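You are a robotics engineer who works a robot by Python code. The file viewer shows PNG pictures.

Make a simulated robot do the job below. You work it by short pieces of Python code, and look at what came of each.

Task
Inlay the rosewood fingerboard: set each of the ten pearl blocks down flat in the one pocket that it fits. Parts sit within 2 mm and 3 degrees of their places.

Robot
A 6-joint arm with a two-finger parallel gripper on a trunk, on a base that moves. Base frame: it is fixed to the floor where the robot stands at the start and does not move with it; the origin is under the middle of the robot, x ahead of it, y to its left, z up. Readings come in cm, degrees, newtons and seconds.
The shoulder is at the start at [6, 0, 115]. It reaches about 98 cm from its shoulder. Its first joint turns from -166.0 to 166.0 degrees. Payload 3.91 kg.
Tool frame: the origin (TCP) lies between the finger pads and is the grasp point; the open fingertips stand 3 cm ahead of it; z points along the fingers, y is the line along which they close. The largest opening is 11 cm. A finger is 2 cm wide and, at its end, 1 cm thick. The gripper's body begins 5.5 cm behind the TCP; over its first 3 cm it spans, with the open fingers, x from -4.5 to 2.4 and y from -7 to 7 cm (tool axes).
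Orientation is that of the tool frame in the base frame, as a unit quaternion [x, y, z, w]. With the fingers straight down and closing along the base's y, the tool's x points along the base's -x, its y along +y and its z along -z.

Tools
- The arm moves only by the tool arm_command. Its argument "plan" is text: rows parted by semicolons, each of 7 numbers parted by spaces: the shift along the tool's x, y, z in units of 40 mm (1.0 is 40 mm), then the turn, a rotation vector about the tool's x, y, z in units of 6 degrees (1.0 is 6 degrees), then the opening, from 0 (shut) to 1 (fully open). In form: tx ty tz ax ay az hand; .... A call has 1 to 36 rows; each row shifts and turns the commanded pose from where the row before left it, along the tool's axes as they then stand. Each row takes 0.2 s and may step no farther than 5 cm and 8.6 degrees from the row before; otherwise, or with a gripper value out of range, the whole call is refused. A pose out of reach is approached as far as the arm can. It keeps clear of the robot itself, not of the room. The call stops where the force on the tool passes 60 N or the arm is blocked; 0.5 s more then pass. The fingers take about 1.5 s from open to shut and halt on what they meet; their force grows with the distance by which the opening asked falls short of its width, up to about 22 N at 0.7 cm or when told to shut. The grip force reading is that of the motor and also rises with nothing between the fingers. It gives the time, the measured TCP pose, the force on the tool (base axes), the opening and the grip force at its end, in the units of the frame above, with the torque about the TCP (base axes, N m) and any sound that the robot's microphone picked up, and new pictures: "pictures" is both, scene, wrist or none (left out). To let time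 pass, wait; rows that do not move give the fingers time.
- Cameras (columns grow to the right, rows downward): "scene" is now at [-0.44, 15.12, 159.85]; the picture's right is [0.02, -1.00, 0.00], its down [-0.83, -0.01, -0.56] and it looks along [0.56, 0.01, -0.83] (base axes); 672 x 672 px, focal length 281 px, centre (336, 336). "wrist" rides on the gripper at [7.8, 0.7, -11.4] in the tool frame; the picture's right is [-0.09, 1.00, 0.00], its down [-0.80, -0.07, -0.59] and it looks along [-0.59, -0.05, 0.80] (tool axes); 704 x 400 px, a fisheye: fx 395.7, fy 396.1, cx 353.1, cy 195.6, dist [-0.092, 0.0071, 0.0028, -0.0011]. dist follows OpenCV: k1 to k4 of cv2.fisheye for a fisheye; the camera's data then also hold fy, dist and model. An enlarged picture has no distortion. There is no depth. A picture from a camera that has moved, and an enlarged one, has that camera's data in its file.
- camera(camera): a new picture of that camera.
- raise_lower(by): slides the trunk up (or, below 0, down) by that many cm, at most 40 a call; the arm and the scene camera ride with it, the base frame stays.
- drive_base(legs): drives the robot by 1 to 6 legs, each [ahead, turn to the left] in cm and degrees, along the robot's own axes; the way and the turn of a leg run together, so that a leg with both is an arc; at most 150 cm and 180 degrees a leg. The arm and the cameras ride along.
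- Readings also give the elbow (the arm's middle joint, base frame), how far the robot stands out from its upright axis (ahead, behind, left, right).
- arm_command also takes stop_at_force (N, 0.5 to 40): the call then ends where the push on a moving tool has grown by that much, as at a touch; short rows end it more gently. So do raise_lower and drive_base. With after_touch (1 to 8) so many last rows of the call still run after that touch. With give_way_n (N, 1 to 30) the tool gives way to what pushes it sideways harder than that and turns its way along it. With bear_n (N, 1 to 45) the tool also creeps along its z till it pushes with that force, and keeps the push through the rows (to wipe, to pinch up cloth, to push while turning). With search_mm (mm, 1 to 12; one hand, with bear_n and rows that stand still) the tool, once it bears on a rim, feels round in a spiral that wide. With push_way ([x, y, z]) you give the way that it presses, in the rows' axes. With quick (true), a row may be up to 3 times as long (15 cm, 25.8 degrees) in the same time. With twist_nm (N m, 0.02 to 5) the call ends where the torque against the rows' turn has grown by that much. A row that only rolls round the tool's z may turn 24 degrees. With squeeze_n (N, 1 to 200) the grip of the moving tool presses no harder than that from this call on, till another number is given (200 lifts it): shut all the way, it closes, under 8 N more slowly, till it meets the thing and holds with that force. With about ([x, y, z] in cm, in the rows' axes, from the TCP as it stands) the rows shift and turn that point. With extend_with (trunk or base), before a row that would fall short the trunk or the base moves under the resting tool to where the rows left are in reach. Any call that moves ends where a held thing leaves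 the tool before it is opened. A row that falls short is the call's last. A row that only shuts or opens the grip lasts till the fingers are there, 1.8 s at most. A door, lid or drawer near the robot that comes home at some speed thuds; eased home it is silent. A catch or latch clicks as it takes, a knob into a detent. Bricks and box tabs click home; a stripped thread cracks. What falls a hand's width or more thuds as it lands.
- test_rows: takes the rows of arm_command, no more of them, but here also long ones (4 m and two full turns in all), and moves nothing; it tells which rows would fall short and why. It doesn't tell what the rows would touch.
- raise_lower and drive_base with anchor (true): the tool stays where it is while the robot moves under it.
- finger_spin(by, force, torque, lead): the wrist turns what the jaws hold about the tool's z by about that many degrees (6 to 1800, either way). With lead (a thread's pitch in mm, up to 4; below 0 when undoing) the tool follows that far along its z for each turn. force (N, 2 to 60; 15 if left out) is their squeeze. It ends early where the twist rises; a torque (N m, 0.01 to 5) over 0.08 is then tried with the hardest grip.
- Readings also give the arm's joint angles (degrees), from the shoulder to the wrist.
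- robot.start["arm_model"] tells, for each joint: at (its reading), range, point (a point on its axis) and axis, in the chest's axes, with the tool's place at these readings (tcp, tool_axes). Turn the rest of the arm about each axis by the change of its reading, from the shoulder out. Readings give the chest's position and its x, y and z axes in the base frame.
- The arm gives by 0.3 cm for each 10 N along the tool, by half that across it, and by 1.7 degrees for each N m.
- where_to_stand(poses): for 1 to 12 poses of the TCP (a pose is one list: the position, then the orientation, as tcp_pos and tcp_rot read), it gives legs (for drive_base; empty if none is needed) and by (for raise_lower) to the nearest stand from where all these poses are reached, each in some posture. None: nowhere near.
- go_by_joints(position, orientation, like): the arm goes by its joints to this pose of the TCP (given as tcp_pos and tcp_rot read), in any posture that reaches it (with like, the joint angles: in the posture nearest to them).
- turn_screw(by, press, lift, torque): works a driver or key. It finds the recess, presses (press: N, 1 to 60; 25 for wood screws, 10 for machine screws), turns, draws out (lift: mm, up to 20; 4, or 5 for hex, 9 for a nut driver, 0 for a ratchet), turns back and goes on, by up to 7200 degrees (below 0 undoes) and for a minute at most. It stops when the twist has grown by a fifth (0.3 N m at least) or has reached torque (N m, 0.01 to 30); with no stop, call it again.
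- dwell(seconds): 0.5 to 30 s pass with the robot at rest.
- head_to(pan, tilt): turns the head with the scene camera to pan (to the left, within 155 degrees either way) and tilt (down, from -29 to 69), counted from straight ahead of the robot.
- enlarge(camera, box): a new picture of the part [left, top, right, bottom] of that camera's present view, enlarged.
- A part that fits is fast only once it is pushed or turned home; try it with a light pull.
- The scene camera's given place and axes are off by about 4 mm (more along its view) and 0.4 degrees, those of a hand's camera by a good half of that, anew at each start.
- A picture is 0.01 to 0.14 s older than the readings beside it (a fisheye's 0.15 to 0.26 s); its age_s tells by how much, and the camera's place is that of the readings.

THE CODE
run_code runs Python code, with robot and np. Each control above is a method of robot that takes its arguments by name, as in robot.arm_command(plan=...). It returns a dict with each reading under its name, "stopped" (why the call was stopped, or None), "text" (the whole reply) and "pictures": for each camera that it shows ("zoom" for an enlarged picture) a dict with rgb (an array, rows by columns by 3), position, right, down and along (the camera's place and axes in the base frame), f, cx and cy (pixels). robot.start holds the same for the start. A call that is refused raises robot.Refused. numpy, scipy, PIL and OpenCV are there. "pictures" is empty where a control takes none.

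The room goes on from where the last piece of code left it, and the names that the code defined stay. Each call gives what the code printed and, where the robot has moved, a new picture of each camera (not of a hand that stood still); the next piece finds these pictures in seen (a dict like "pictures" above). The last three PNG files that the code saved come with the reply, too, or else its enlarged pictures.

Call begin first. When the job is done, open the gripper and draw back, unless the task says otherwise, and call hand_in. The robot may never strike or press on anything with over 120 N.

Request:
begin()

```text
The code runs in /workdir/runs/start0.
clock: 0.0
tcp_pos: [40.41, -19.61, 116.09]
tcp_rot: [0.001, 1.0, 0.0, 0.0]
contact_force: [-0.3, -0.1, 0.8]
wrist_torque: [0.01, 0.02, -0.01]
grip_width: 11.0
finger_force: 0.0
joint angles: [29.8, 4.8, 0.0, 120.0, 0.0, 55.2, -29.8]
elbow: [12.23, -3.32, 154.37]
trunk travel left (down, up): [-57.5, 3.5]
robot x, y, heading: [0.07, -0.03, 0.2]
stands out: [46.2, 26.0, 26.3, 26.7]
chest position: [-0.14, 0.05, 115.0]
chest axes: [[1.0, 0.0, -0.0001], [0.0, 1.0, 0.0], [0.0001, 0.0, 1.0]]
head pan, tilt: [0.9, 55.7]
at 0 s; pictures: scene, wrist
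```

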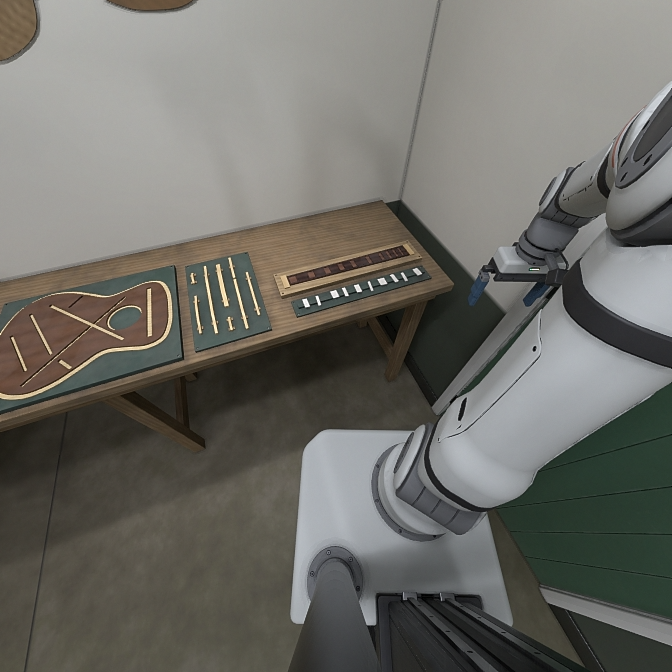

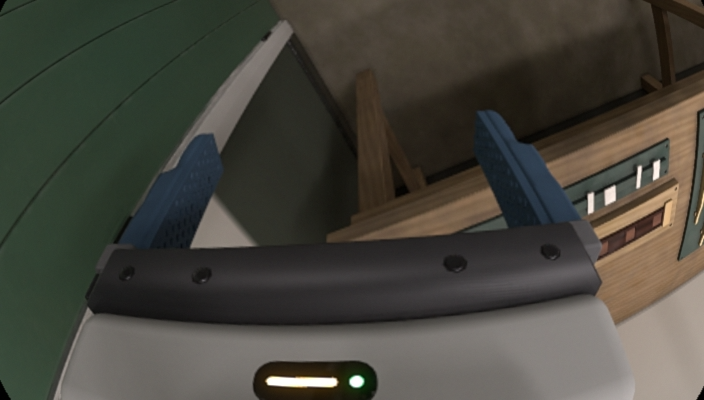

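```python
print(robot.start.keys())
print(robot.start['arm_model'])
for k,v in robot.start['pictures'].items(): print(k,{a:b for a,b in v.items() if a!='rgb'})
r=robot.enlarge(camera='scene',box=[265,200,445,380])
print(r['text'])
z=r['pictures']['zoom']; print({a:b for a,b in z.items() if a!='rgb'}, z['rgb'].shape)
```

```text
dict_keys(['stopped', 'text', 'clock', 'tcp_pos', 'tcp_rot', 'contact_force', 'wrist_torque', 'grip_width', 'finger_force', 'joint angles', 'elbow', 'trunk travel left (down, up)', 'robot x, y, heading', 'stands out', 'chest position', 'chest axes', 'head pan, tilt', 'pictures', 'arm_model'])
{'at': [29.8, 4.82, 0.0, 119.98, 0.0, 55.2, -29.81], 'range': [[-164.0, 164.0], [-84.0, 118.0], [0.0, 0.0], [2.0, 147.0], [-164.0, 164.0], [-115.0, 115.0], [-172.0, 172.0]], 'point': [[5.99, 0.0, -15.98], [5.99, 0.0, 0.02], [6.87, -0.5, 11.97], [12.18, -3.54, 39.56], [22.49, -9.45, 35.9], [40.41, -19.72, 21.55], [40.41, -19.72, 14.55]], 'axis': [[0.0001, 0.0, -1.0], [0.497, 0.8677, 0.0], [0.0, 0.0, 0.0], [0.497, 0.8677, 0.0], [0.7126, -0.4081, -0.5707], [0.497, 0.8677, 0.0], [0.0001, 0.0, -1.0]], 'slides': [False, False, False, False, False, False, False], 'tcp': [40.41, -19.72, 1.05], 'tool_axes': [[-1.0, 0.0, -0.0001], [0.0, 1.0, 0.0], [0.0001, 0.0, -1.0]]}
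scene {'position': array([ -0.44,  15.12, 159.85]), 'right': array([ 0.0164, -0.9999,  0.    ]), 'down': array([-0.8264, -0.0136, -0.563 ]), 'along': array([ 0.5629,  0.0093, -0.8265]), 'f': 281.0, 'cx': 336.0, 'cy': 336.0, 'age_s': 0.043}
wrist {'position': array([ 32.75, -18.95, 127.59]), 'right': array([8.670e-02, 9.962e-01, 7.000e-04]), 'down': array([ 0.8011, -0.0701,  0.5944]), 'along': array([ 0.5922, -0.051 , -0.8041]), 'f': 395.7, 'cx': 353.1, 'cy': 195.6, 'fy': 396.1, 'dist': array([-0.092 ,  0.0071,  0.0028, -0.0011]), 'model': 'fisheye', 'age_s': 0.197}
3.73 times; it has an f, cx and cy of its own
{'position': array([ -0.44,  15.12, 159.85]), 'right': array([ 0.0164, -0.9999,  0.    ]), 'down': array([-0.8264, -0.0136, -0.563 ]), 'along': array([ 0.5629,  0.0093, -0.8265]), 'f': 1049.2, 'cx': 265.1, 'cy': 507.7, 'age_s': 0.043} (672, 672, 3)
at 0 s; pictures: 002_zoom.png
```

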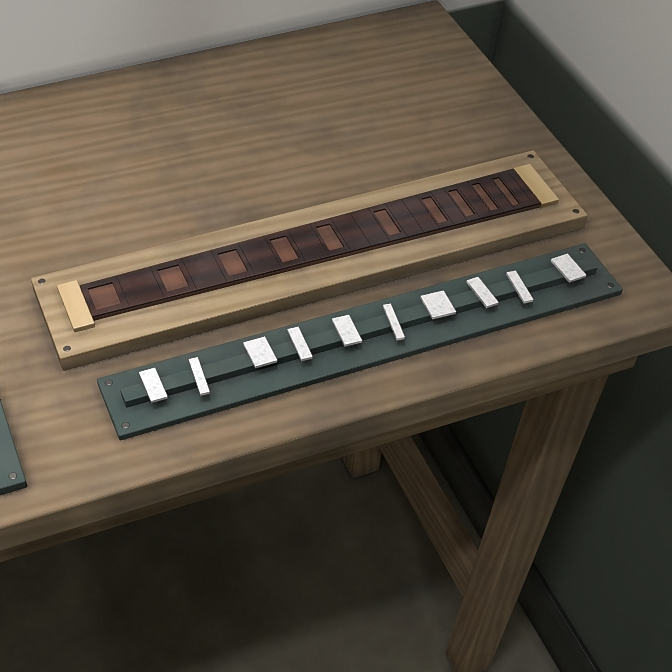

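```python
from PIL import Image
import cv2
r1=robot.enlarge(camera='scene',box=[270,240,360,330])
r2=robot.enlarge(camera='scene',box=[350,220,440,310])
print(r1['text'],r2['text'])
```

```text
7.47 times; it has an f, cx and cy of its own 7.47 times; it has an f, cx and cy of its own
at 0 s; pictures: 003_zoom.png, 004_zoom.png
```

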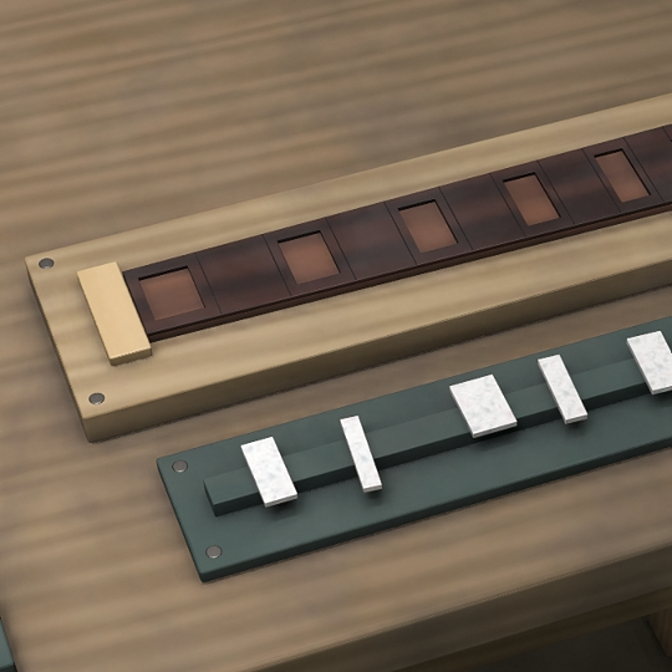

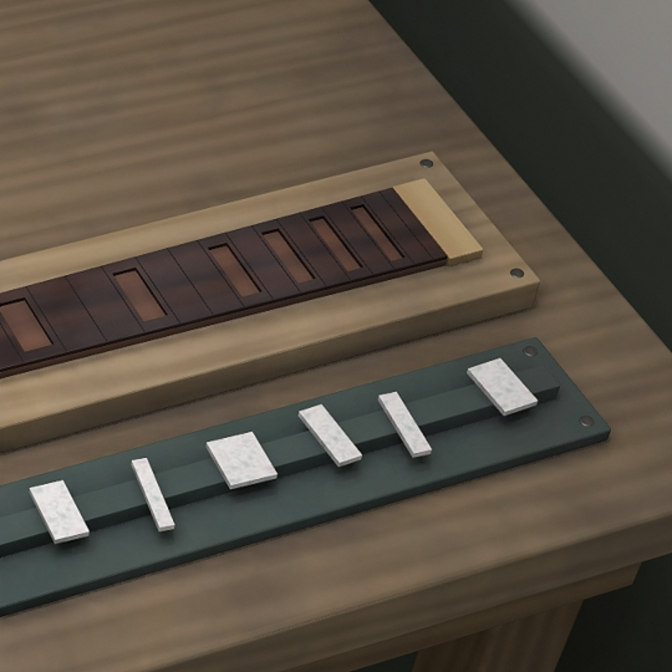

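```python
zs1=r1['pictures']['zoom']; zs2=r2['pictures']['zoom']
r3=robot.enlarge(camera='wrist',box=[560,120,704,280])
zw=r3['pictures']['zoom']
print(r3['text'],{a:b for a,b in zw.items() if a!='rgb'}, zw['rgb'].shape)
```

```text
1.98 times; it has an f, cx and cy of its own {'position': array([ 32.75, -18.95, 127.59]), 'right': array([8.670e-02, 9.962e-01, 7.000e-04]), 'down': array([ 0.8011, -0.0701,  0.5944]), 'along': array([ 0.5922, -0.051 , -0.8041]), 'f': 783.6, 'cx': -466.5, 'cy': 336.1, 'age_s': 0.197} (704, 704, 3)
at 0 s; pictures: 005_zoom.png
```

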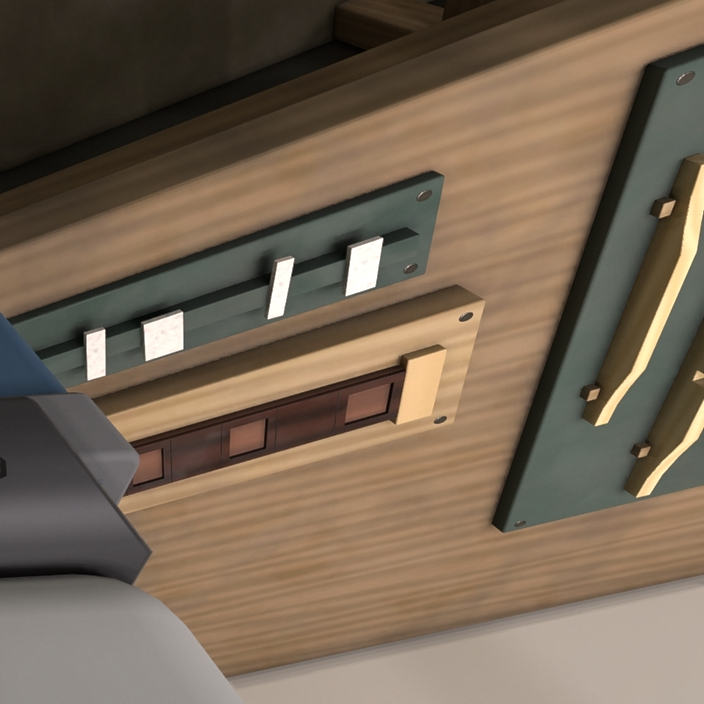

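```python
from scipy.spatial.transform import Rotation as Rot
np.set_printoptions(precision=3,suppress=True,linewidth=160)
def ray(p,u,v):
    if p.get('model')=='fisheye':
        K=np.array([[p['f'],0,p['cx']],[0,p['fy'],p['cy']],[0,0,1.]])
        xy=cv2.fisheye.undistortPoints(np.array([[[u,v]]],float),K,np.array(p['dist'],float))[0,0]
    else: xy=[(u-p['cx'])/p['f'],(v-p['cy'])/p['f']]
    d=np.array(p['along'])+xy[0]*np.array(p['right'])+xy[1]*np.array(p['down'])
    return np.array(p['position'],float),d/np.linalg.norm(d)
def tri(rays):
    A=np.zeros((3,3));b=np.zeros(3)
    for o,d in rays:
        M=np.eye(3)-np.outer(d,d);A+=M;b+=M@o
    x=np.linalg.solve(A,b)
    return x,[np.linalg.norm(np.cross(x-o,d)) for o,d in rays]
def onz(p,u,v,z):
    o,d=ray(p,u,v);return o+d*(z-o[2])/d[2]
for n,a,b in [('mat near',(213,552),(424,195)),('mat far',(180,466),(410,268)),('jig near',(96,398),(466,317)),('jig far',(46,263),(440,419)),('blk1',(269,470),(364,266)),('blk2',(361,453),(281,287)),('pocket1',(172,293),(368,403))]:
    print(n,tri([ray(zs1,*a),ray(zw,*b)]))
```

```text
mat near (array([56.416, 28.184, 88.488]), [np.float64(0.16950747208589212), np.float64(0.1695074720858733)])
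mat far (array([61.294, 30.115, 88.492]), [np.float64(0.1728328072393797), np.float64(0.17283280723938563)])
jig near (array([64.416, 34.111, 89.511]), [np.float64(0.15061985823444587), np.float64(0.15061985823443416)])
jig far (array([73.023, 37.566, 89.468]), [np.float64(0.17531665970920365), np.float64(0.17531665970918497)])
blk1 (array([60.055, 25.925, 89.712]), [np.float64(0.18255214518068105), np.float64(0.1825521451806965)])
blk2 (array([61.138, 21.943, 89.684]), [np.float64(0.1782063387833184), np.float64(0.17820633878331166)])
pocket1 (array([70.499, 31.23 , 90.093]), [np.float64(0.16692774287744325), np.float64(0.16692774287744336)])
at 0 s; pictures: none, as the robot has not moved
```

```python
B0=[onz(zs1,*p,89.7) for p in [(269,470),(361,453),(483,404),(563,387)]]+[onz(zs2,*p,89.7) for p in [(59,510),(153,493),(241,459),(330,434),(405,424),(502,385)]]
P0=[onz(zs1,*p,90.1) for p in [(172,293),(308,258),(428,226),(531,199),(622,176)]]+[onz(zs2,*p,90.1) for p in [(140,294),(235,269),(288,255),(336,243),(377,232)]]
print(np.array(B0));print(np.array(P0))
d=P0[-1]-P0[0];print(np.degrees(np.arctan2(d[1],d[0])),np.linalg.norm(d))
d=B0[-1]-B0[0];print(np.degrees(np.arctan2(d[1],d[0])),np.linalg.norm(d))
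sc=robot.start['pictures']['scene']
for n,p in [('front right corner',(453,284)),('back right',(383,201)),('front left',(0,421)),('back left',(0,281))]: print(n,onz(sc,*p,87.8))
for n,p in [('wall floor1',(436,413)),('wall floor2',(560,620)),('leg',(392,380))]: print(n,onz(sc,*p,0))
```

```text
[[ 60.305  25.966  89.7  ]
 [ 61.36   21.972  89.7  ]
 [ 64.367  16.631  89.7  ]
 [ 65.464  13.027  89.7  ]
 [ 67.164   8.757  89.7  ]
 [ 68.306   4.402  89.7  ]
 [ 70.557   0.186  89.7  ]
 [ 72.268  -4.126  89.7  ]
 [ 72.992  -7.735  89.7  ]
 [ 75.715 -12.702  89.7  ]]
[[70.73  31.258 90.1  ]
 [73.153 25.069 90.1  ]
 [75.421 19.473 90.1  ]
 [77.381 14.557 90.1  ]
 [79.086 10.129 90.1  ]
 [81.449  4.393 90.1  ]
 [83.382 -0.437 90.1  ]
 [84.482 -3.175 90.1  ]
 [85.436 -5.676 90.1  ]
 [86.317 -7.838 90.1  ]]
-68.26432764801658 42.08822429172426
-68.27125058601955 41.62511705234623
front right corner [ 71.644 -25.23   87.8  ]
back right [124.304  -4.5    87.8  ]
front left [ 20.761 101.915  87.8  ]
back left [ 70.477 136.585  87.8  ]
wall floor1 [ 55.347 -41.967   0.   ]
wall floor2 [-30.136 -76.691   0.   ]
leg [ 75.892 -18.452   0.   ]
at 0 s; pictures: none, as the robot has not moved
```

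```python
import time, json, pickle
last=robot.drive_base(legs=[[18,0]])
print(last['text'])
```

```text
clock: 1.9
tcp_pos: [58.5, -19.71, 116.15]
tcp_rot: [0.001, 1.0, 0.0, 0.0]
contact_force: [-0.4, -0.5, 0.0]
wrist_torque: [0.0, 0.0, -0.01]
grip_width: 11.0
finger_force: 0.1
joint angles: [29.8, 4.8, 0.0, 120.0, 0.0, 55.2, -29.8]
elbow: [30.54, -3.59, 154.48]
trunk travel left (down, up): [-57.5, 3.5]
robot x, y, heading: [17.86, -0.1, -0.1]
stands out: [46.1, 26.0, 26.3, 26.7]
chest position: [18.32, 0.02, 115.01]
chest axes: [[1.0, 0.0, 0.0005], [0.0, 1.0, 0.0], [-0.0005, 0.0, 1.0]]
head pan, tilt: [0.9, 55.7]
at 2 s; pictures: scene, wrist
```

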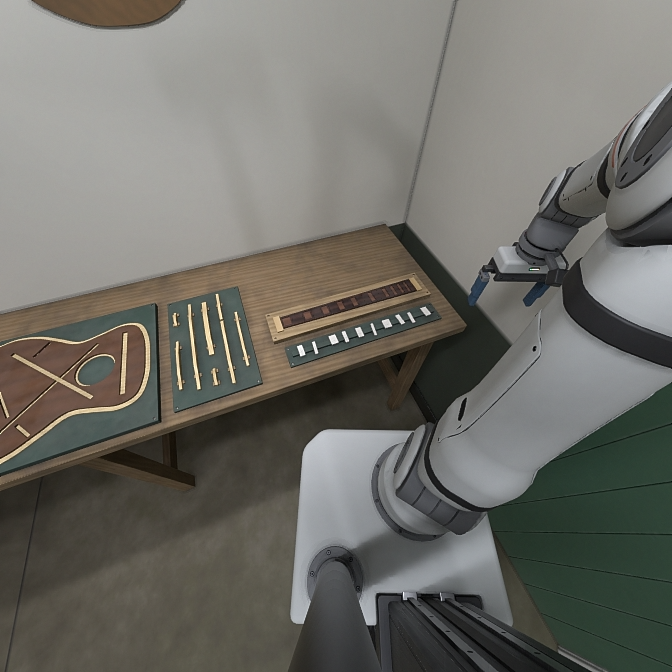

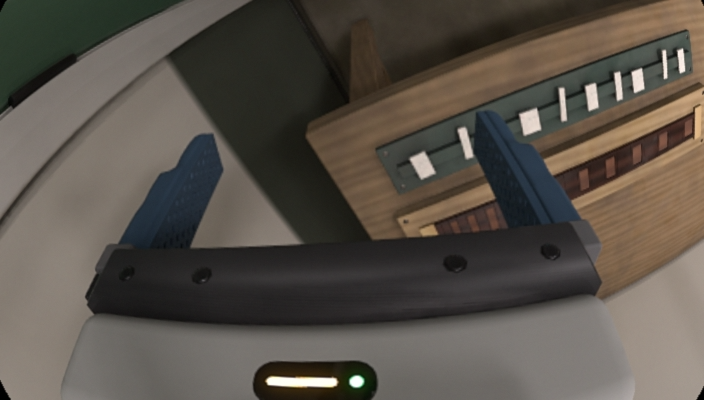

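```python
A=21.7
N_=np.array([np.cos(np.radians(A)),np.sin(np.radians(A)),0]);T_=np.array([-N_[1],N_[0],0]);Z_=np.array([0,0,1.])
def W(n,t,z): return n*N_+t*T_+z*Z_
def NT(p): p=np.array(p);return np.array([p@N_,p@T_,p[2]])
def Rdown(yaw=0,pitch=0,roll=0):
    # yaw relative to bench; pitch about tool y, roll about tool x
    return Rot.from_euler('z',A+yaw,degrees=True)*Rot.from_quat([0,1,0,0])*Rot.from_euler('y',pitch,degrees=True)*Rot.from_euler('x',roll,degrees=True)
def pose(r=None):
    r=r or last
    return np.array(r['tcp_pos'],float),Rot.from_quat(r['tcp_rot'])
HAND=1.0
def mkrows(p0,R0,p1,R1,hand,step=3.5,astep=6,nmin=1):
    d=p1-p0;rv=(R0.inv()*R1).as_rotvec()
    n=int(max(nmin,np.ceil(np.linalg.norm(d)/step),np.ceil(np.degrees(np.linalg.norm(rv))/astep)))
    rows=[];R=R0
    for i in range(n):
        s=R.inv().apply(d/n)/4.0
        rows.append(list(s)+list(np.degrees(rv/n)/6)+[hand])
        R=R*Rot.from_rotvec(rv/n)
    return rows
def fmt(rows): return '; '.join(' '.join('%.5f'%x for x in r) for r in rows)
def cmd(rows,**k):
    global last,HAND
    last=robot.arm_command(plan=fmt(rows),**k);HAND=rows[-1][6]
    if last['stopped']: print('STOPPED:',last['stopped'])
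    return last
def move(p,R=None,hand=None,step=3.5,still=0,**k):
    p0,R0=pose()
    if R is None: R=R0
    if hand is None: hand=HAND
    rows=mkrows(p0,R0,np.array(p,float),R,hand,step)+[[0]*6+[hand]]*still
    return cmd(rows,**k)
def st(r=None):
    r=r or last;p,R=pose(r)
    e=(Rdown().inv()*R).as_rotvec(degrees=True)
    print('ntz',NT(p),'rot(tool)',e,'F',r['contact_force'],'w',r['grip_width'],'ff',r['finger_force'],'t',r['clock'])
print([NT(b) for b in B0]);print([NT(b) for b in P0])
p0,R0=pose()
print(robot.test_rows(plan=fmt(mkrows(p0,R0,W(66,-19,106),Rdown(),1.0)))['text'])
move(W(66,-19,106),Rdown(),still=2);st();print(last['text'])
```

```text
[array([65.632,  1.828, 89.7  ]), array([65.136, -2.273, 89.7  ]), array([65.955, -8.347, 89.7  ]), array([ 65.641, -12.101,  89.7  ]), array([ 65.642, -16.698,  89.7  ]), array([ 65.093, -21.166,  89.7  ]), array([ 65.626, -25.916,  89.7  ]), array([ 65.621, -30.555,  89.7  ]), array([ 64.96 , -34.175,  89.7  ]), array([ 65.653, -39.797,  89.7  ])]
[array([77.275,  2.891, 90.1  ]), array([77.238, -3.755, 90.1  ]), array([77.277, -9.794, 90.1  ]), array([ 77.28 , -15.086,  90.1  ]), array([ 77.226, -19.831,  90.1  ]), array([ 77.302, -26.034,  90.1  ]), array([ 77.312, -31.237,  90.1  ]), array([ 77.321, -34.187,  90.1  ]), array([ 77.283, -36.863,  90.1  ]), array([ 77.302, -39.198,  90.1  ])]
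every row is in reach
ntz [ 65.833 -19.073 105.77 ] rot(tool) [-0.156  0.204 -0.088] F [0.3, 0.0, -0.2] w 11.0 ff 0.2 t 4.4
clock: 4.4
tcp_pos: [68.22, 6.62, 105.77]
tcp_rot: [-0.189, 0.982, 0.001, -0.002]
contact_force: [0.3, 0.0, -0.2]
mean force: [-0.06, 0.51, -0.01]
wrist_torque: [0.0, 0.05, 0.01]
grip_width: 11.0
finger_force: 0.2
joint angles: [-8.5, 19.7, 0.0, 118.3, 0.0, 42.1, -13.2]
elbow: [40.91, 2.66, 151.54]
joints allow a turn about the tool's z of: [180.0, -160.0]
trunk travel left (down, up): [-57.5, 3.5]
robot x, y, heading: [18.21, -0.04, -0.0]
stands out: [55.3, 26.0, 26.3, 26.3]
chest position: [18.37, 0.04, 115.0]
chest axes: [[1.0, 0.0, -0.0004], [0.0, 1.0, -0.0002], [0.0004, 0.0002, 1.0]]
head pan, tilt: [0.9, 55.7]
at 4 s; pictures: scene, wrist
```

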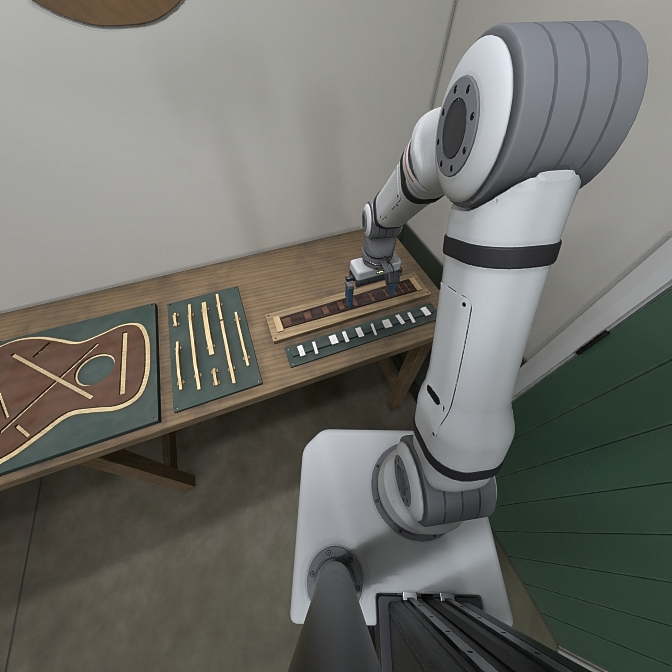

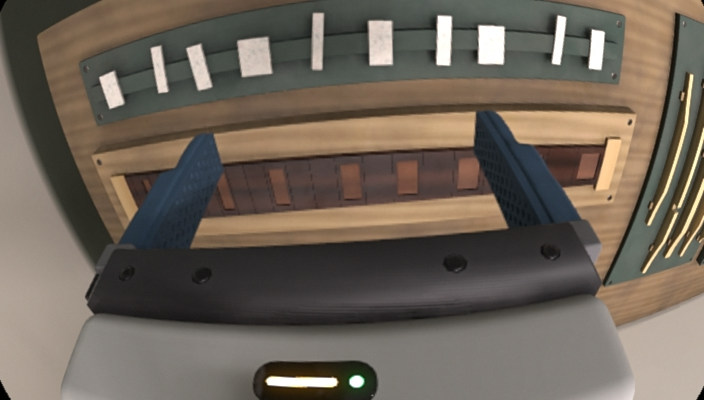

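```python
def zoom(box,cam='wrist'):
    return robot.enlarge(camera=cam,box=[int(round(b)) for b in box])['pictures']['zoom']
move(W(65.5,0,96),Rdown(),still=3);st()
z=zoom([250,20,460,230]);print({a:b for a,b in z.items() if a!='rgb'}, z['rgb'].shape)
z=zoom([330,60,447,177]);print({a:b for a,b in z.items() if a!='rgb'}, z['rgb'].shape)
```

```text
ntz [65.554 -0.031 96.08 ] rot(tool) [ 0.402 -0.273  0.024] F [0.5, 0.4, -0.3] w 11.0 ff 0.0 t 6.6
{'position': array([ 53.45,  22.05, 107.46]), 'right': array([-0.285,  0.959, -0.006]), 'down': array([0.768, 0.232, 0.597]), 'along': array([ 0.574,  0.166, -0.802]), 'f': 1169.8, 'cx': 344.8, 'cy': 593.9, 'age_s': 0.204} (704, 704, 3)
{'position': array([ 53.45,  22.05, 107.46]), 'right': array([-0.285,  0.959, -0.006]), 'down': array([0.768, 0.232, 0.597]), 'along': array([ 0.574,  0.166, -0.802]), 'f': 2176.5, 'cx': 139.4, 'cy': 805.9, 'age_s': 0.204} (704, 704, 3)
at 7 s; pictures: scene, wrist, 012_zoom.png, 013_zoom.png
```

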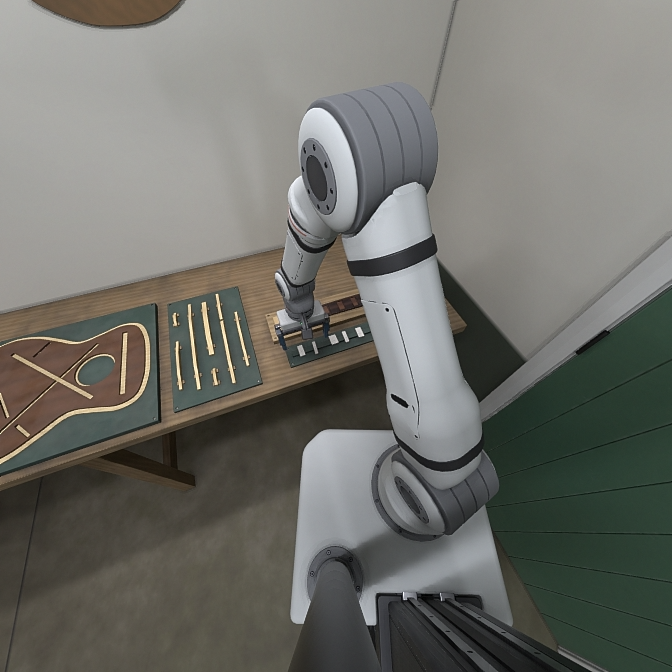

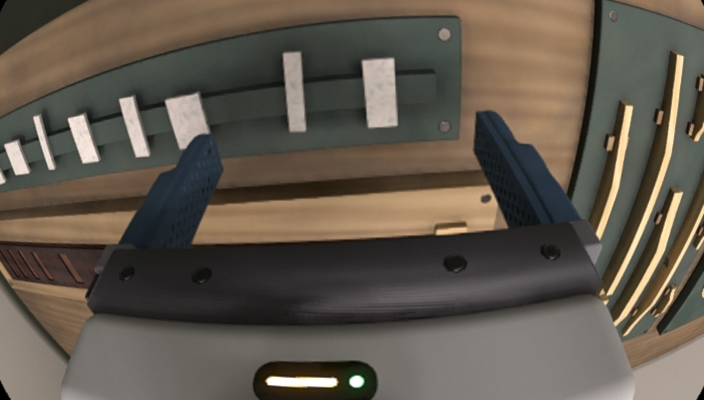

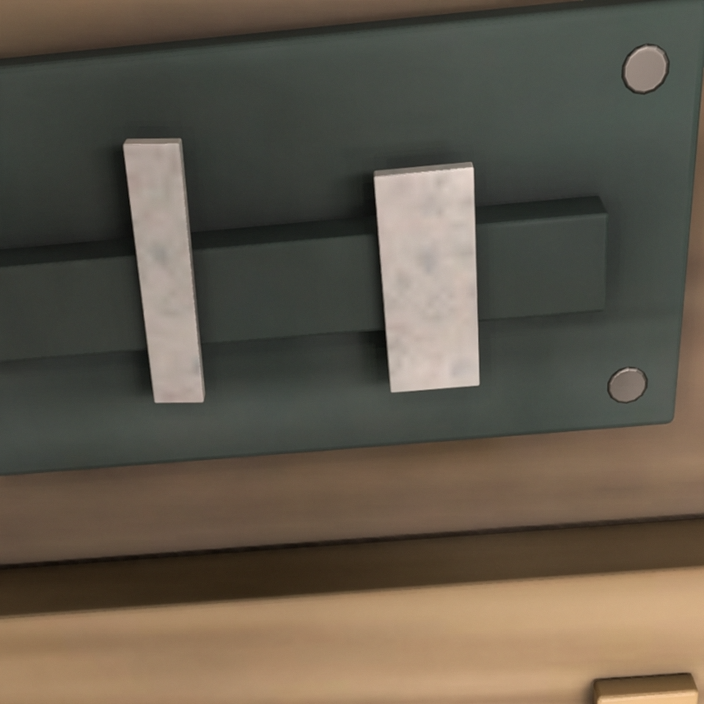

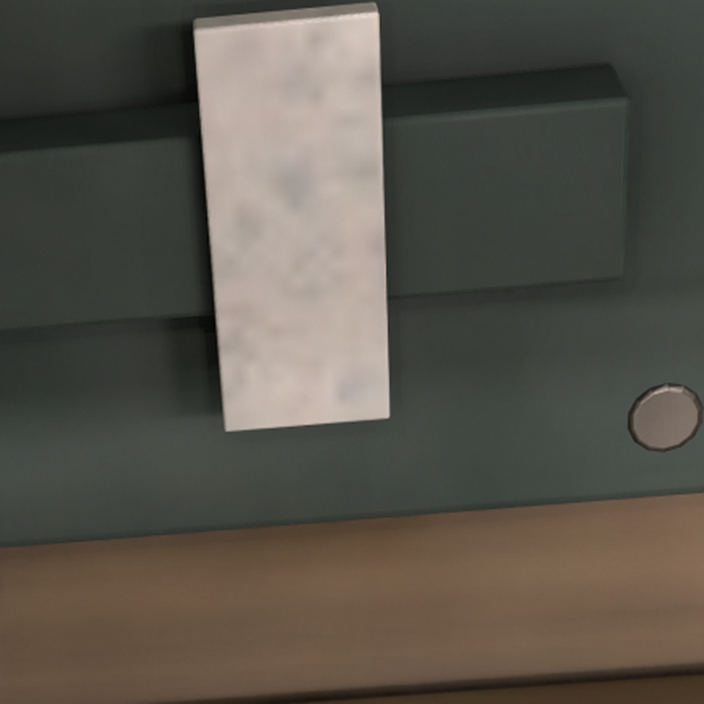

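```python
views=[]
def snap(tag,boxes=([250,20,460,230],)):
    out=[]
    for b in boxes:
        z=zoom(b); z['tag']=tag; z['read']={k:v for k,v in last.items() if k not in('pictures',)}
        views.append(z);out.append(z)
    return out
snap('b0')
move(W(77.3,0,97),Rdown(),still=3);st()
snap('p0')
move(W(77.3,2.9,97),Rdown(),hand=0.0,still=8);st()
z=zoom([280,70,400,190])
```

```text
ntz [77.487  0.15  97.03 ] rot(tool) [-0.338 -0.065  0.137] F [0.1, 0.3, 0.7] w 11.0 ff 0.0 t 8.1
ntz [77.289  2.952 97.07 ] rot(tool) [ 0.182  0.268 -0.313] F [0.4, -0.1, 0.2] w 0.03 ff 15.7 t 9.9
at 10 s; pictures: scene, wrist, 015_zoom.png, 017_zoom.png, 019_zoom.png
```

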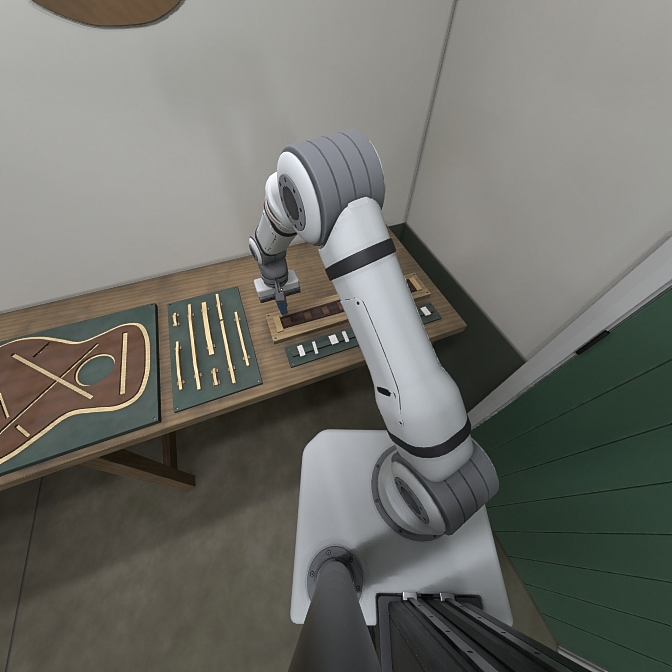

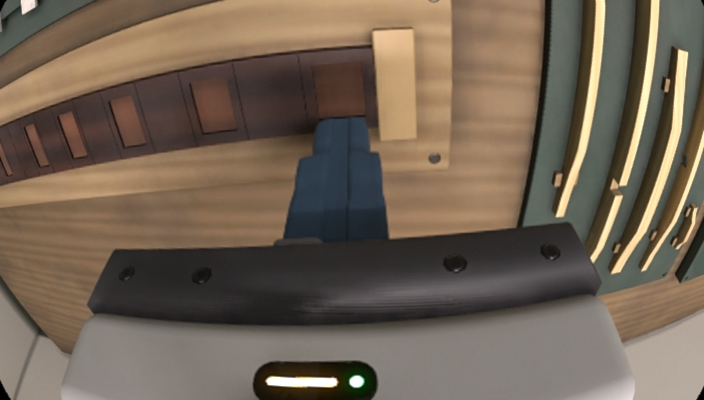

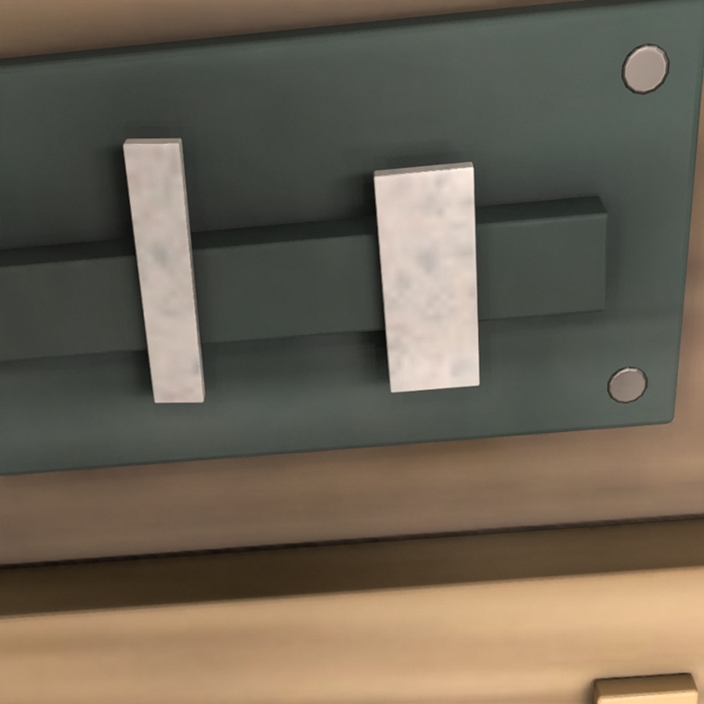

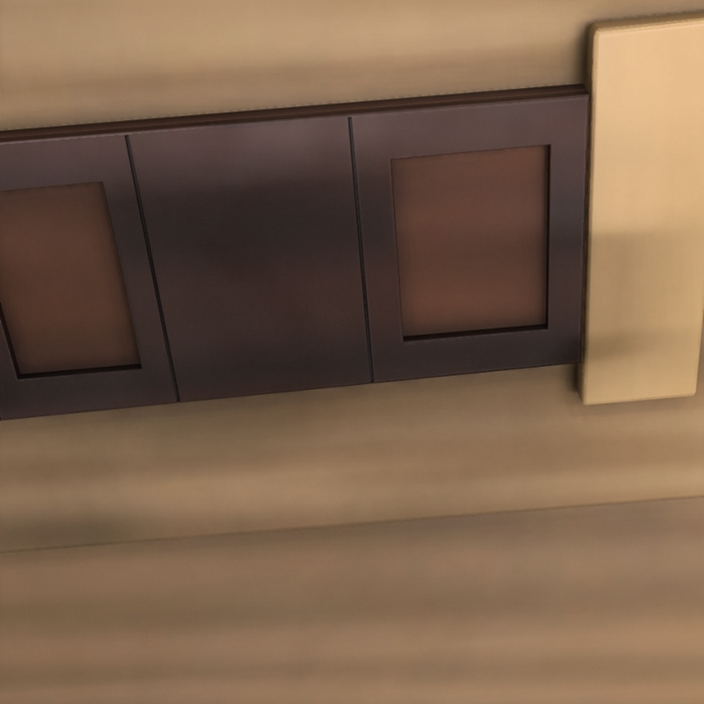

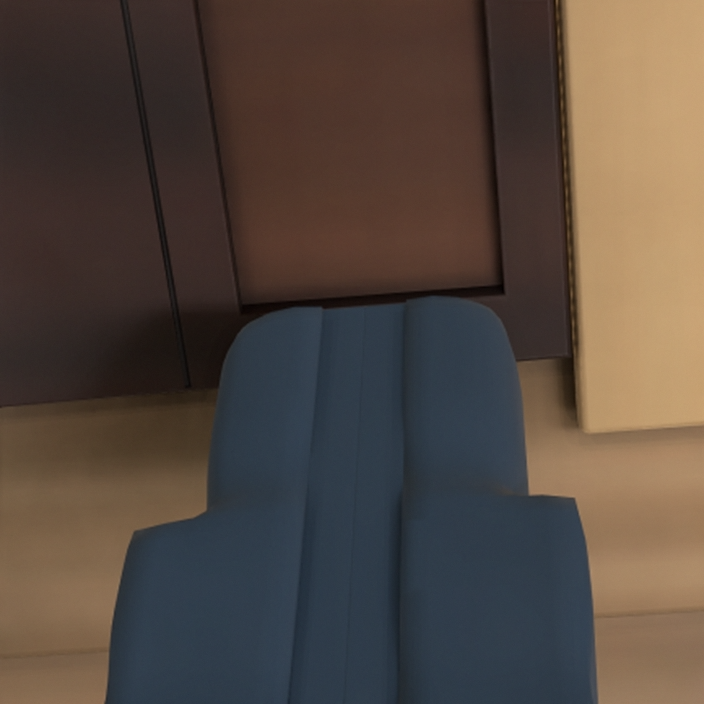

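```python
t0=time.time()
views=[]
BOX=([200,10,490,240],)
move(W(77.3,2.9,97),Rdown(),hand=1.0,still=7)
for i,t in enumerate([2.9,-2,-7,-12.5,-17.5,-23,-28.5,-33,-37,-40]):
    move(W(76.3,t,97),Rdown(),still=3);st();snap('p%d'%i,BOX)
for i,t in enumerate([-40,-36,-32,-28,-23.5,-19,-14.5,-10,-5,0]):
    move(W(64.5,t,96.5),Rdown(),still=3);st();snap('b%d'%i,BOX)
print(time.time()-t0)
def sheet(ims,name,cols=3,size=470):
    rows=(len(ims)+cols-1)//cols
    h=int(size*ims[0].shape[0]/ims[0].shape[1])
    S=np.zeros((rows*h,cols*size,3),np.uint8)
    for i,im in enumerate(ims):
        S[i//cols*h:(i//cols+1)*h,i%cols*size:(i%cols+1)*size]=cv2.resize(np.ascontiguousarray(im),(size,h),interpolation=cv2.INTER_AREA)
    Image.fromarray(S).save(name)
sheet([v['rgb'] for v in views[:10]],'s1.png',4,400);sheet([v['rgb'] for v in views[10:]],'s2.png',4,400)
print({a:b for a,b in views[0].items() if a not in('rgb','read')})
```

```text
ntz [76.123  2.942 96.92 ] rot(tool) [-0.113 -0.022  0.137] F [0.2, 0.1, 0.3] w 10.98 ff 0.0 t 12.7
ntz [76.347 -2.065 96.87 ] rot(tool) [-0.113 -0.022  0.024] F [-0.8, -0.5, 0.5] w 10.98 ff 0.1 t 13.8
ntz [76.413 -6.956 96.95 ] rot(tool) [0.316 0.177 0.024] F [-0.3, 0.2, -0.6] w 10.98 ff 0.1 t 14.9
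ntz [ 76.347 -12.613  97.25 ] rot(tool) [-0.091 -0.134  0.024] F [-0.3, -0.9, 0.0] w 10.98 ff 0.1 t 16.0
ntz [ 76.218 -17.319  97.02 ] rot(tool) [-0.113 -0.022  0.024] F [0.2, 0.0, 0.2] w 10.98 ff 0.0 t 17.1
ntz [ 76.325 -23.378  96.92 ] rot(tool) [-0.225 -0.043  0.024] F [0.3, 0.3, -0.6] w 10.98 ff 0.0 t 18.2
ntz [ 76.349 -28.349  96.99 ] rot(tool) [0.429 0.199 0.024] F [0.8, 0.0, 0.2] w 10.98 ff 0.1 t 19.3
ntz [ 76.309 -32.939  96.97 ] rot(tool) [ 0.311 -0.407 -0.088] F [0.4, -0.9, -0.8] w 10.98 ff 0.0 t 20.4
ntz [ 76.29  -37.043  97.03 ] rot(tool) [-0.022  0.113 -0.088] F [0.7, -0.1, -1.1] w 10.98 ff 0.2 t 21.5
ntz [ 76.301 -39.964  97.05 ] rot(tool) [-0.381  0.16   0.024] F [-0.2, -0.2, 0.2] w 10.98 ff 0.1 t 22.4
ntz [ 64.617 -39.953  96.47 ] rot(tool) [-0.381  0.16   0.024] F [0.0, -1.0, -0.4] w 10.98 ff 0.0 t 23.9
ntz [ 64.534 -36.078  96.25 ] rot(tool) [ 0.381 -0.16   0.024] F [0.3, -0.3, -0.7] w 10.98 ff 0.0 t 25.0
ntz [ 64.53 -31.76  96.61] rot(tool) [ 0.381 -0.16   0.024] F [0.2, 0.1, -0.3] w 10.98 ff 0.1 t 26.1
ntz [ 64.429 -28.147  96.57 ] rot(tool) [-0.247  0.069  0.024] F [0.4, 0.2, 0.3] w 10.98 ff 0.0 t 27.2
ntz [ 64.322 -23.573  96.46 ] rot(tool) [-0.247  0.069  0.024] F [1.0, -0.6, 0.2] w 10.98 ff 0.1 t 28.3
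ntz [ 64.381 -18.829  96.54 ] rot(tool) [ 0.043 -0.225  0.024] F [0.2, -0.6, 0.3] w 10.98 ff 0.0 t 29.8
ntz [ 64.557 -14.572  96.51 ] rot(tool) [-0.043  0.225 -0.56 ] F [-0.8, 0.3, -0.3] w 10.98 ff 0.0 t 30.8
ntz [ 64.582 -10.019  96.57 ] rot(tool) [ 0.156 -0.203  0.383] F [0.1, 0.3, -0.2] w 10.98 ff 0.0 t 32.1
ntz [64.545 -4.892 96.44 ] rot(tool) [-0.156  0.203 -0.201] F [-0.3, -0.3, -0.4] w 10.98 ff 0.1 t 33.1
ntz [64.561 -0.12  96.52 ] rot(tool) [ 0.268 -0.182 -0.088] F [0.3, 0.5, 0.6] w 10.98 ff 0.0 t 34.4
44.056726694107056
{'position': array([ 62.46,  28.59, 108.4 ]), 'right': array([-0.286,  0.958,  0.005]), 'down': array([0.771, 0.227, 0.595]), 'along': array([ 0.569,  0.174, -0.804]), 'f': 807.3, 'cx': 374.6, 'cy': 530.1, 'age_s': 0.203, 'tag': 'p0'}
at 34 s; pictures: scene, wrist, s1.png, s2.png
```

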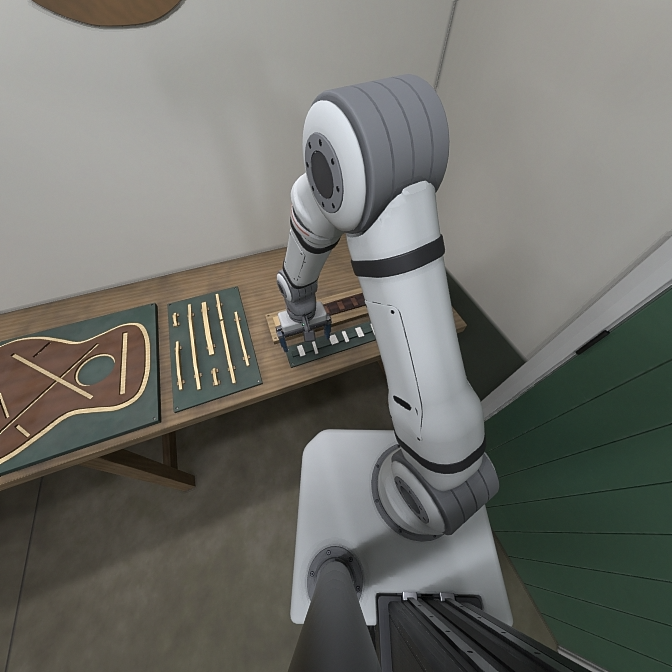

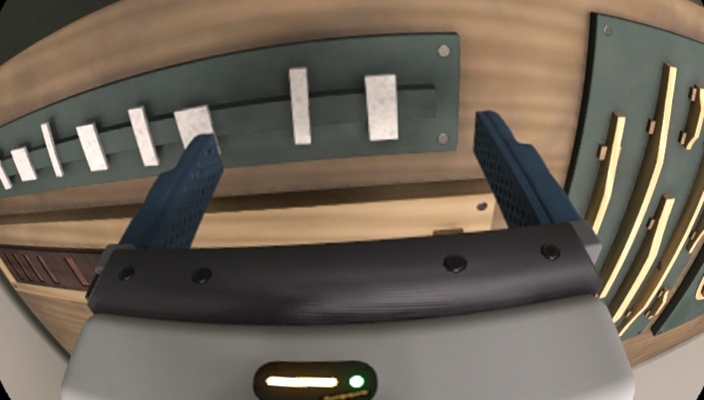

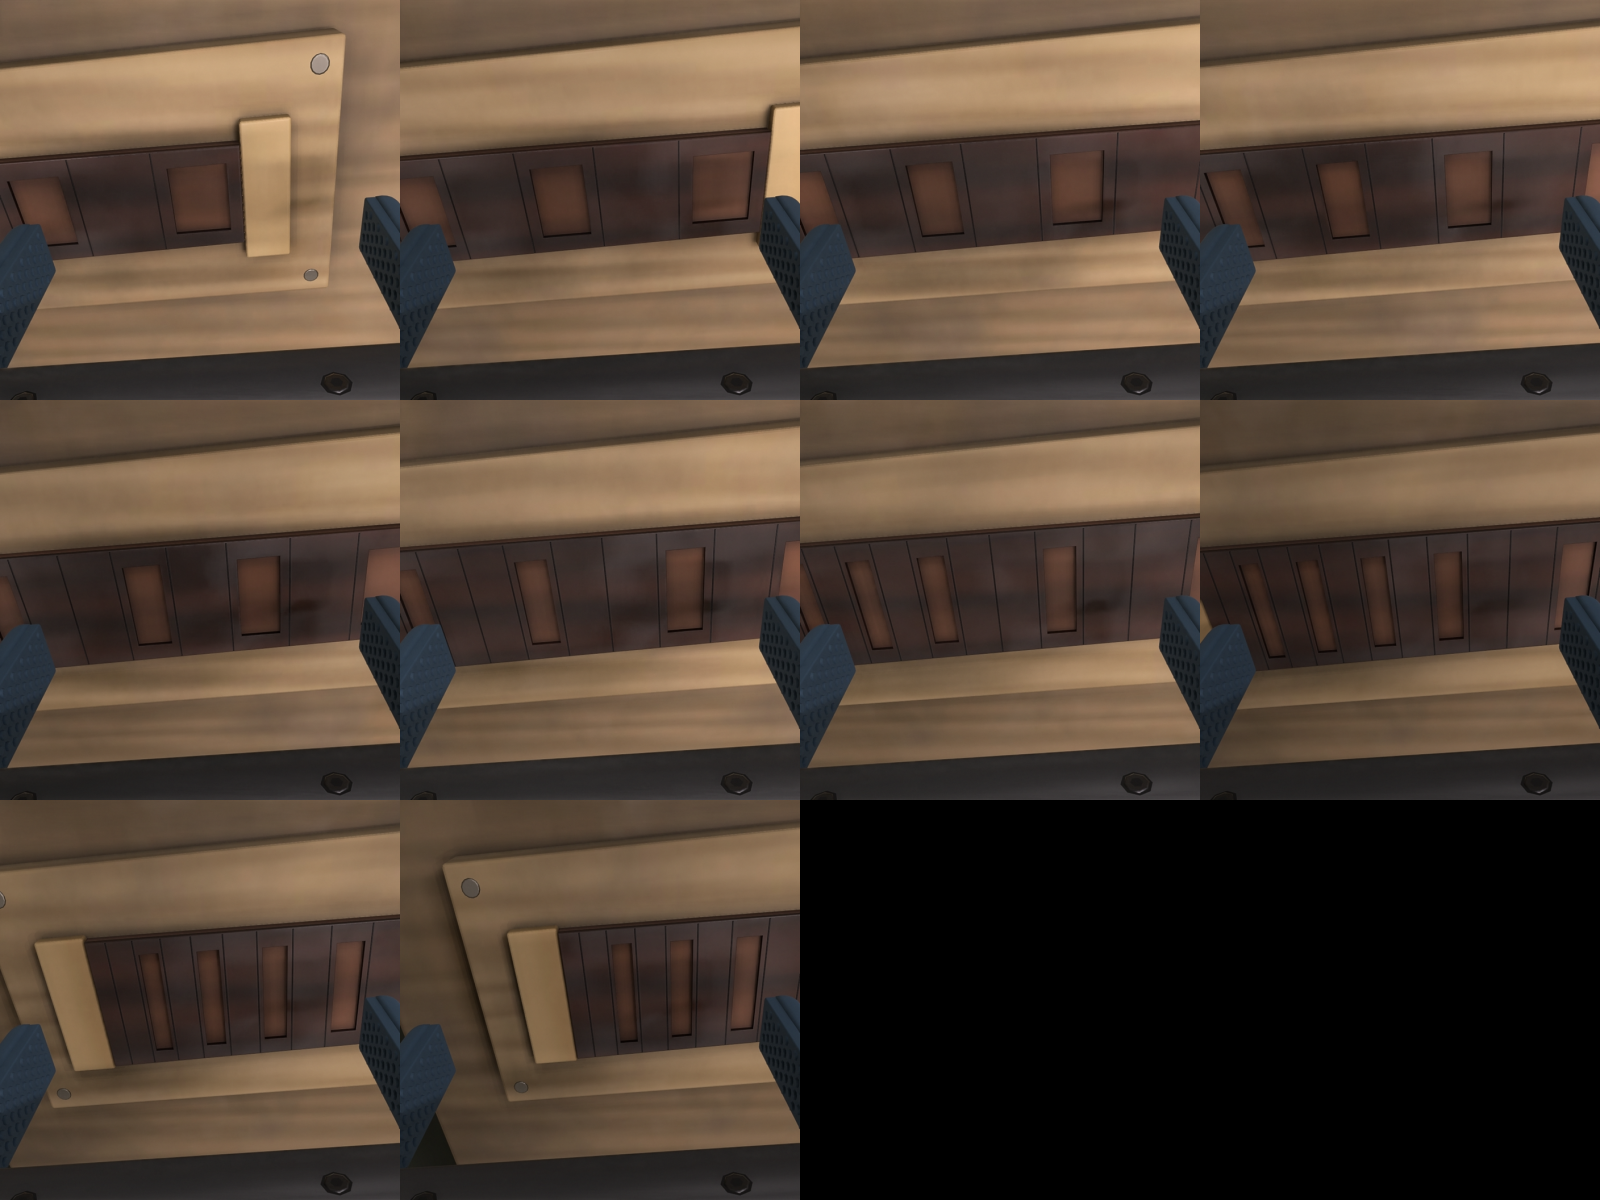

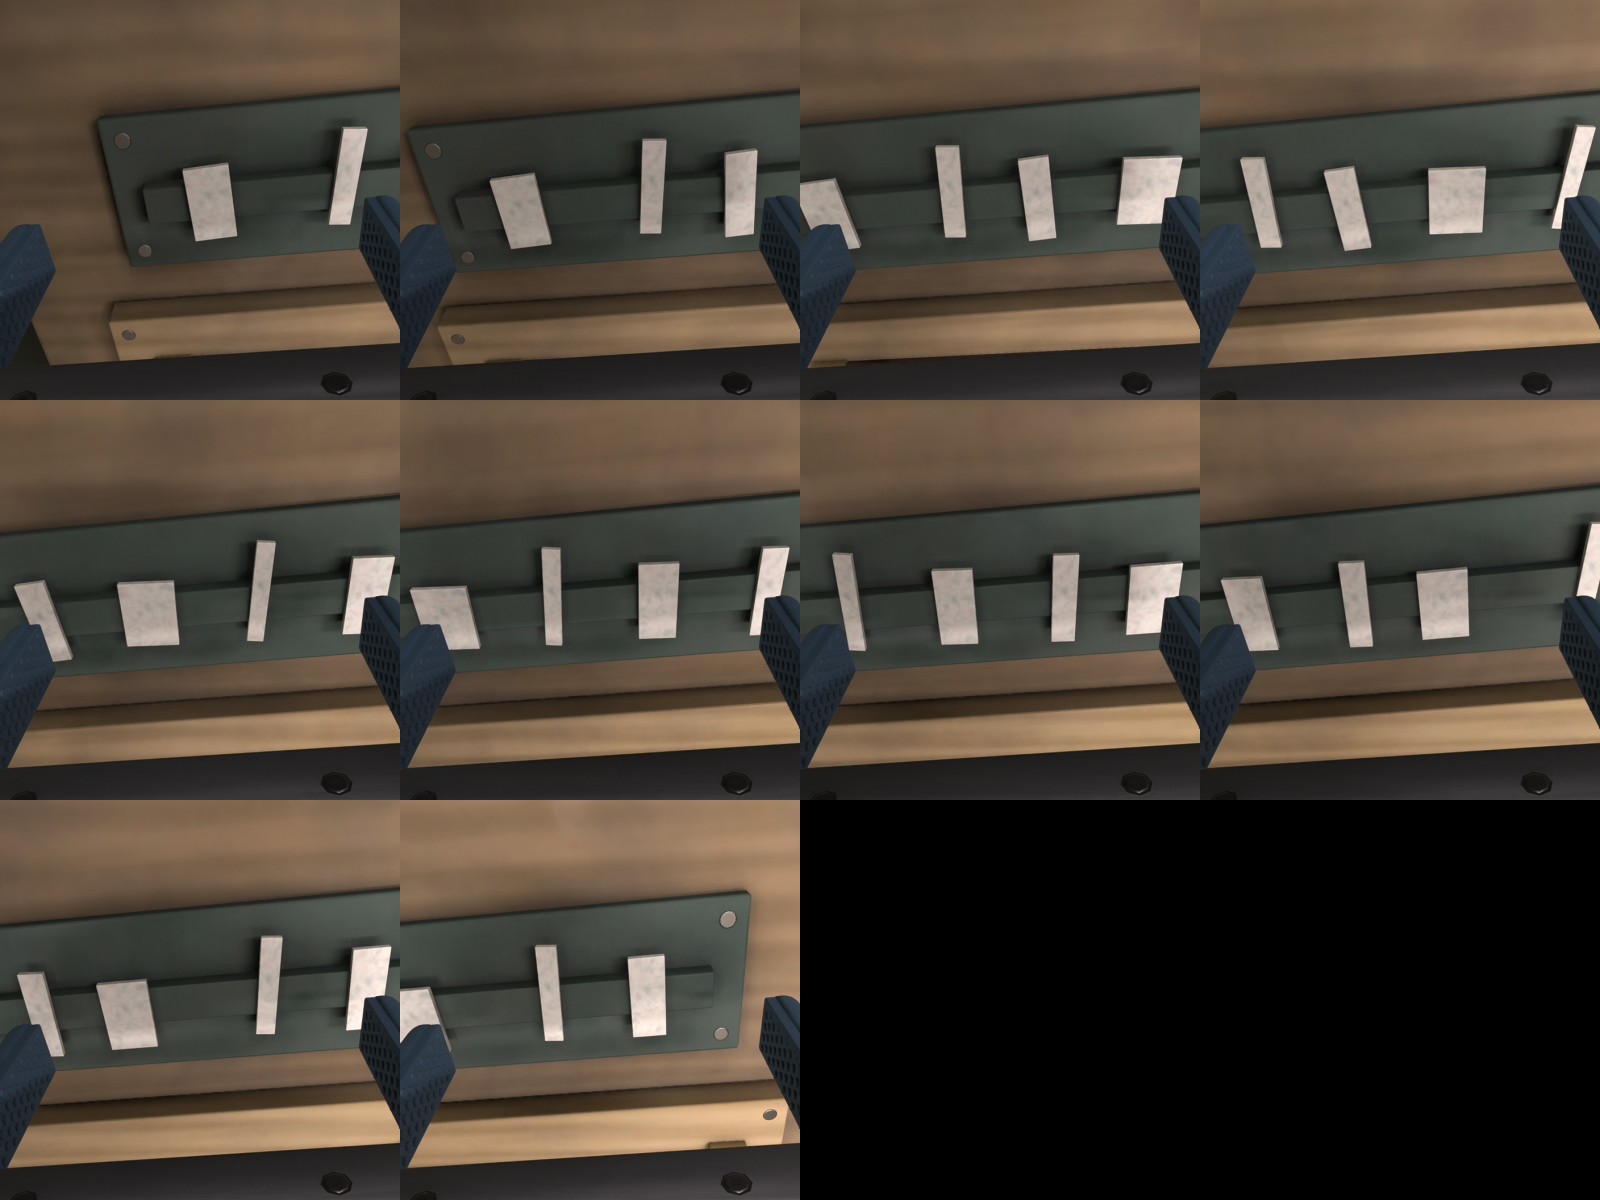

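```python
from scipy import ndimage as ndi
from scipy.optimize import least_squares
RB=Rot.from_euler('z',A,degrees=True)   # bench->base
def camB(v):
    # camera pose in bench frame: position, matrix with columns right, down, along
    M=np.c_[v['right'],v['down'],v['along']];U,_,Vt=np.linalg.svd(M);M=U@Vt
    return NT(v['position']),RB.inv().as_matrix()@M
def proj(v,X,cam=None):
    c,M=cam or camB(v)
    Y=(np.asarray(X)-c)@M
    return np.stack([v['f']*Y[...,0]/Y[...,2]+v['cx'],v['f']*Y[...,1]/Y[...,2]+v['cy']],-1)
def unproj(v,uv,z,cam=None):
    c,M=cam or camB(v);uv=np.asarray(uv,float)
    d=np.stack([(uv[...,0]-v['cx'])/v['f'],(uv[...,1]-v['cy'])/v['f'],np.ones(uv.shape[:-1])],-1)@M.T
    return c+d*((z-c[2])/d[...,2])[...,None]
def rect(v,n0,t0,z,hn=3,ht=3,res=0.01,cam=None):
    # rows: n increasing downward, cols: t increasing to the right (as in the wrist picture)
    nn=np.arange(-hn,hn,res)+n0;tt=np.arange(-ht,ht,res)+t0
    X=np.stack(list(np.meshgrid(nn,tt,indexing='ij'))+[np.full((len(nn),len(tt)),z)],-1)
    uv=proj(v,X,cam).astype(np.float32)
    return cv2.remap(np.ascontiguousarray(v['rgb']),uv[...,0],uv[...,1],cv2.INTER_CUBIC)
Pn=np.array([NT(p) for p in P0]);Bn=np.array([NT(p) for p in B0])
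ims=[]
for j in range(10):
    v=min(views[:10],key=lambda v:abs(camB(v)[0][1]-Pn[j,1]))
    ims.append(np.clip(rect(v,*Pn[j],3,2).astype(float)*2,0,255).astype(np.uint8))
sheet(ims,'s1.png',5,320)
ims=[]
for j in range(10):
    v=min(views[10:],key=lambda v:abs(camB(v)[0][1]-Bn[j,1]))
    ims.append(rect(v,*Bn[j],3,2))
sheet(ims,'s2.png',5,320)
print(views[0]['right'].tolist(),views[0]['read'])
```

```text
[-0.2857, 0.9583, 0.0055] {'stopped': None, 'text': "clock: 12.7\ntcp_pos: [69.64, 30.88, 96.92]\ntcp_rot: [-0.187, 0.982, 0.001, 0.0]\ncontact_force: [0.2, 0.1, 0.3]\nmean force: [-0.56, -0.08, -0.02]\nwrist_torque: [0.03, -0.01, 0.03]\ngrip_width: 10.98\nfinger_force: 0.0\njoint angles: [-34.1, 39.7, 0.0, 100.4, 0.3, 39.9, 12.2]\nelbow: [47.3, 16.24, 143.27]\njoints allow a turn about the tool's z of: [160.0, -180.0]\ntrunk travel left (down, up): [-57.5, 3.5]\nrobot x, y, heading: [18.21, -0.04, -0.0]\nstands out: [57.7, 26.0, 37.8, 26.3]\nchest position: [18.32, 0.02, 115.0]\nchest axes: [[1.0, 0.0, 0.0], [0.0, 1.0, 0.0], [0.0, 0.0, 1.0]]\nhead pan, tilt: [0.9, 55.7]", 'clock': 12.7, 'tcp_pos': [69.64, 30.88, 96.92], 'tcp_rot': [-0.187, 0.982, 0.001, 0.0], 'contact_force': [0.2, 0.1, 0.3], 'mean force': [-0.56, -0.08, -0.02], 'wrist_torque': [0.03, -0.01, 0.03], 'grip_width': 10.98, 'finger_force': 0.0, 'joint angles': [-34.1, 39.7, 0.0, 100.4, 0.3, 39.9, 12.2], 'elbow': [47.3, 16.24, 143.27], "joints allow a turn about the tool's z of": [160.0, -180.0], 'trunk travel left (down, up)': [-57.5, 3.5], 'robot x, y, heading': [18.21, -0.04, -0.0], 'stands out': [57.7, 26.0, 37.8, 26.3], 'chest position': [18.32, 0.02, 115.0], 'chest axes': [[1.0, 0.0, 0.0], [0.0, 1.0, 0.0], [0.0, 0.0, 1.0]], 'head pan, tilt': [0.9, 55.7]}
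at 34 s; pictures: s1.png, s2.png
```

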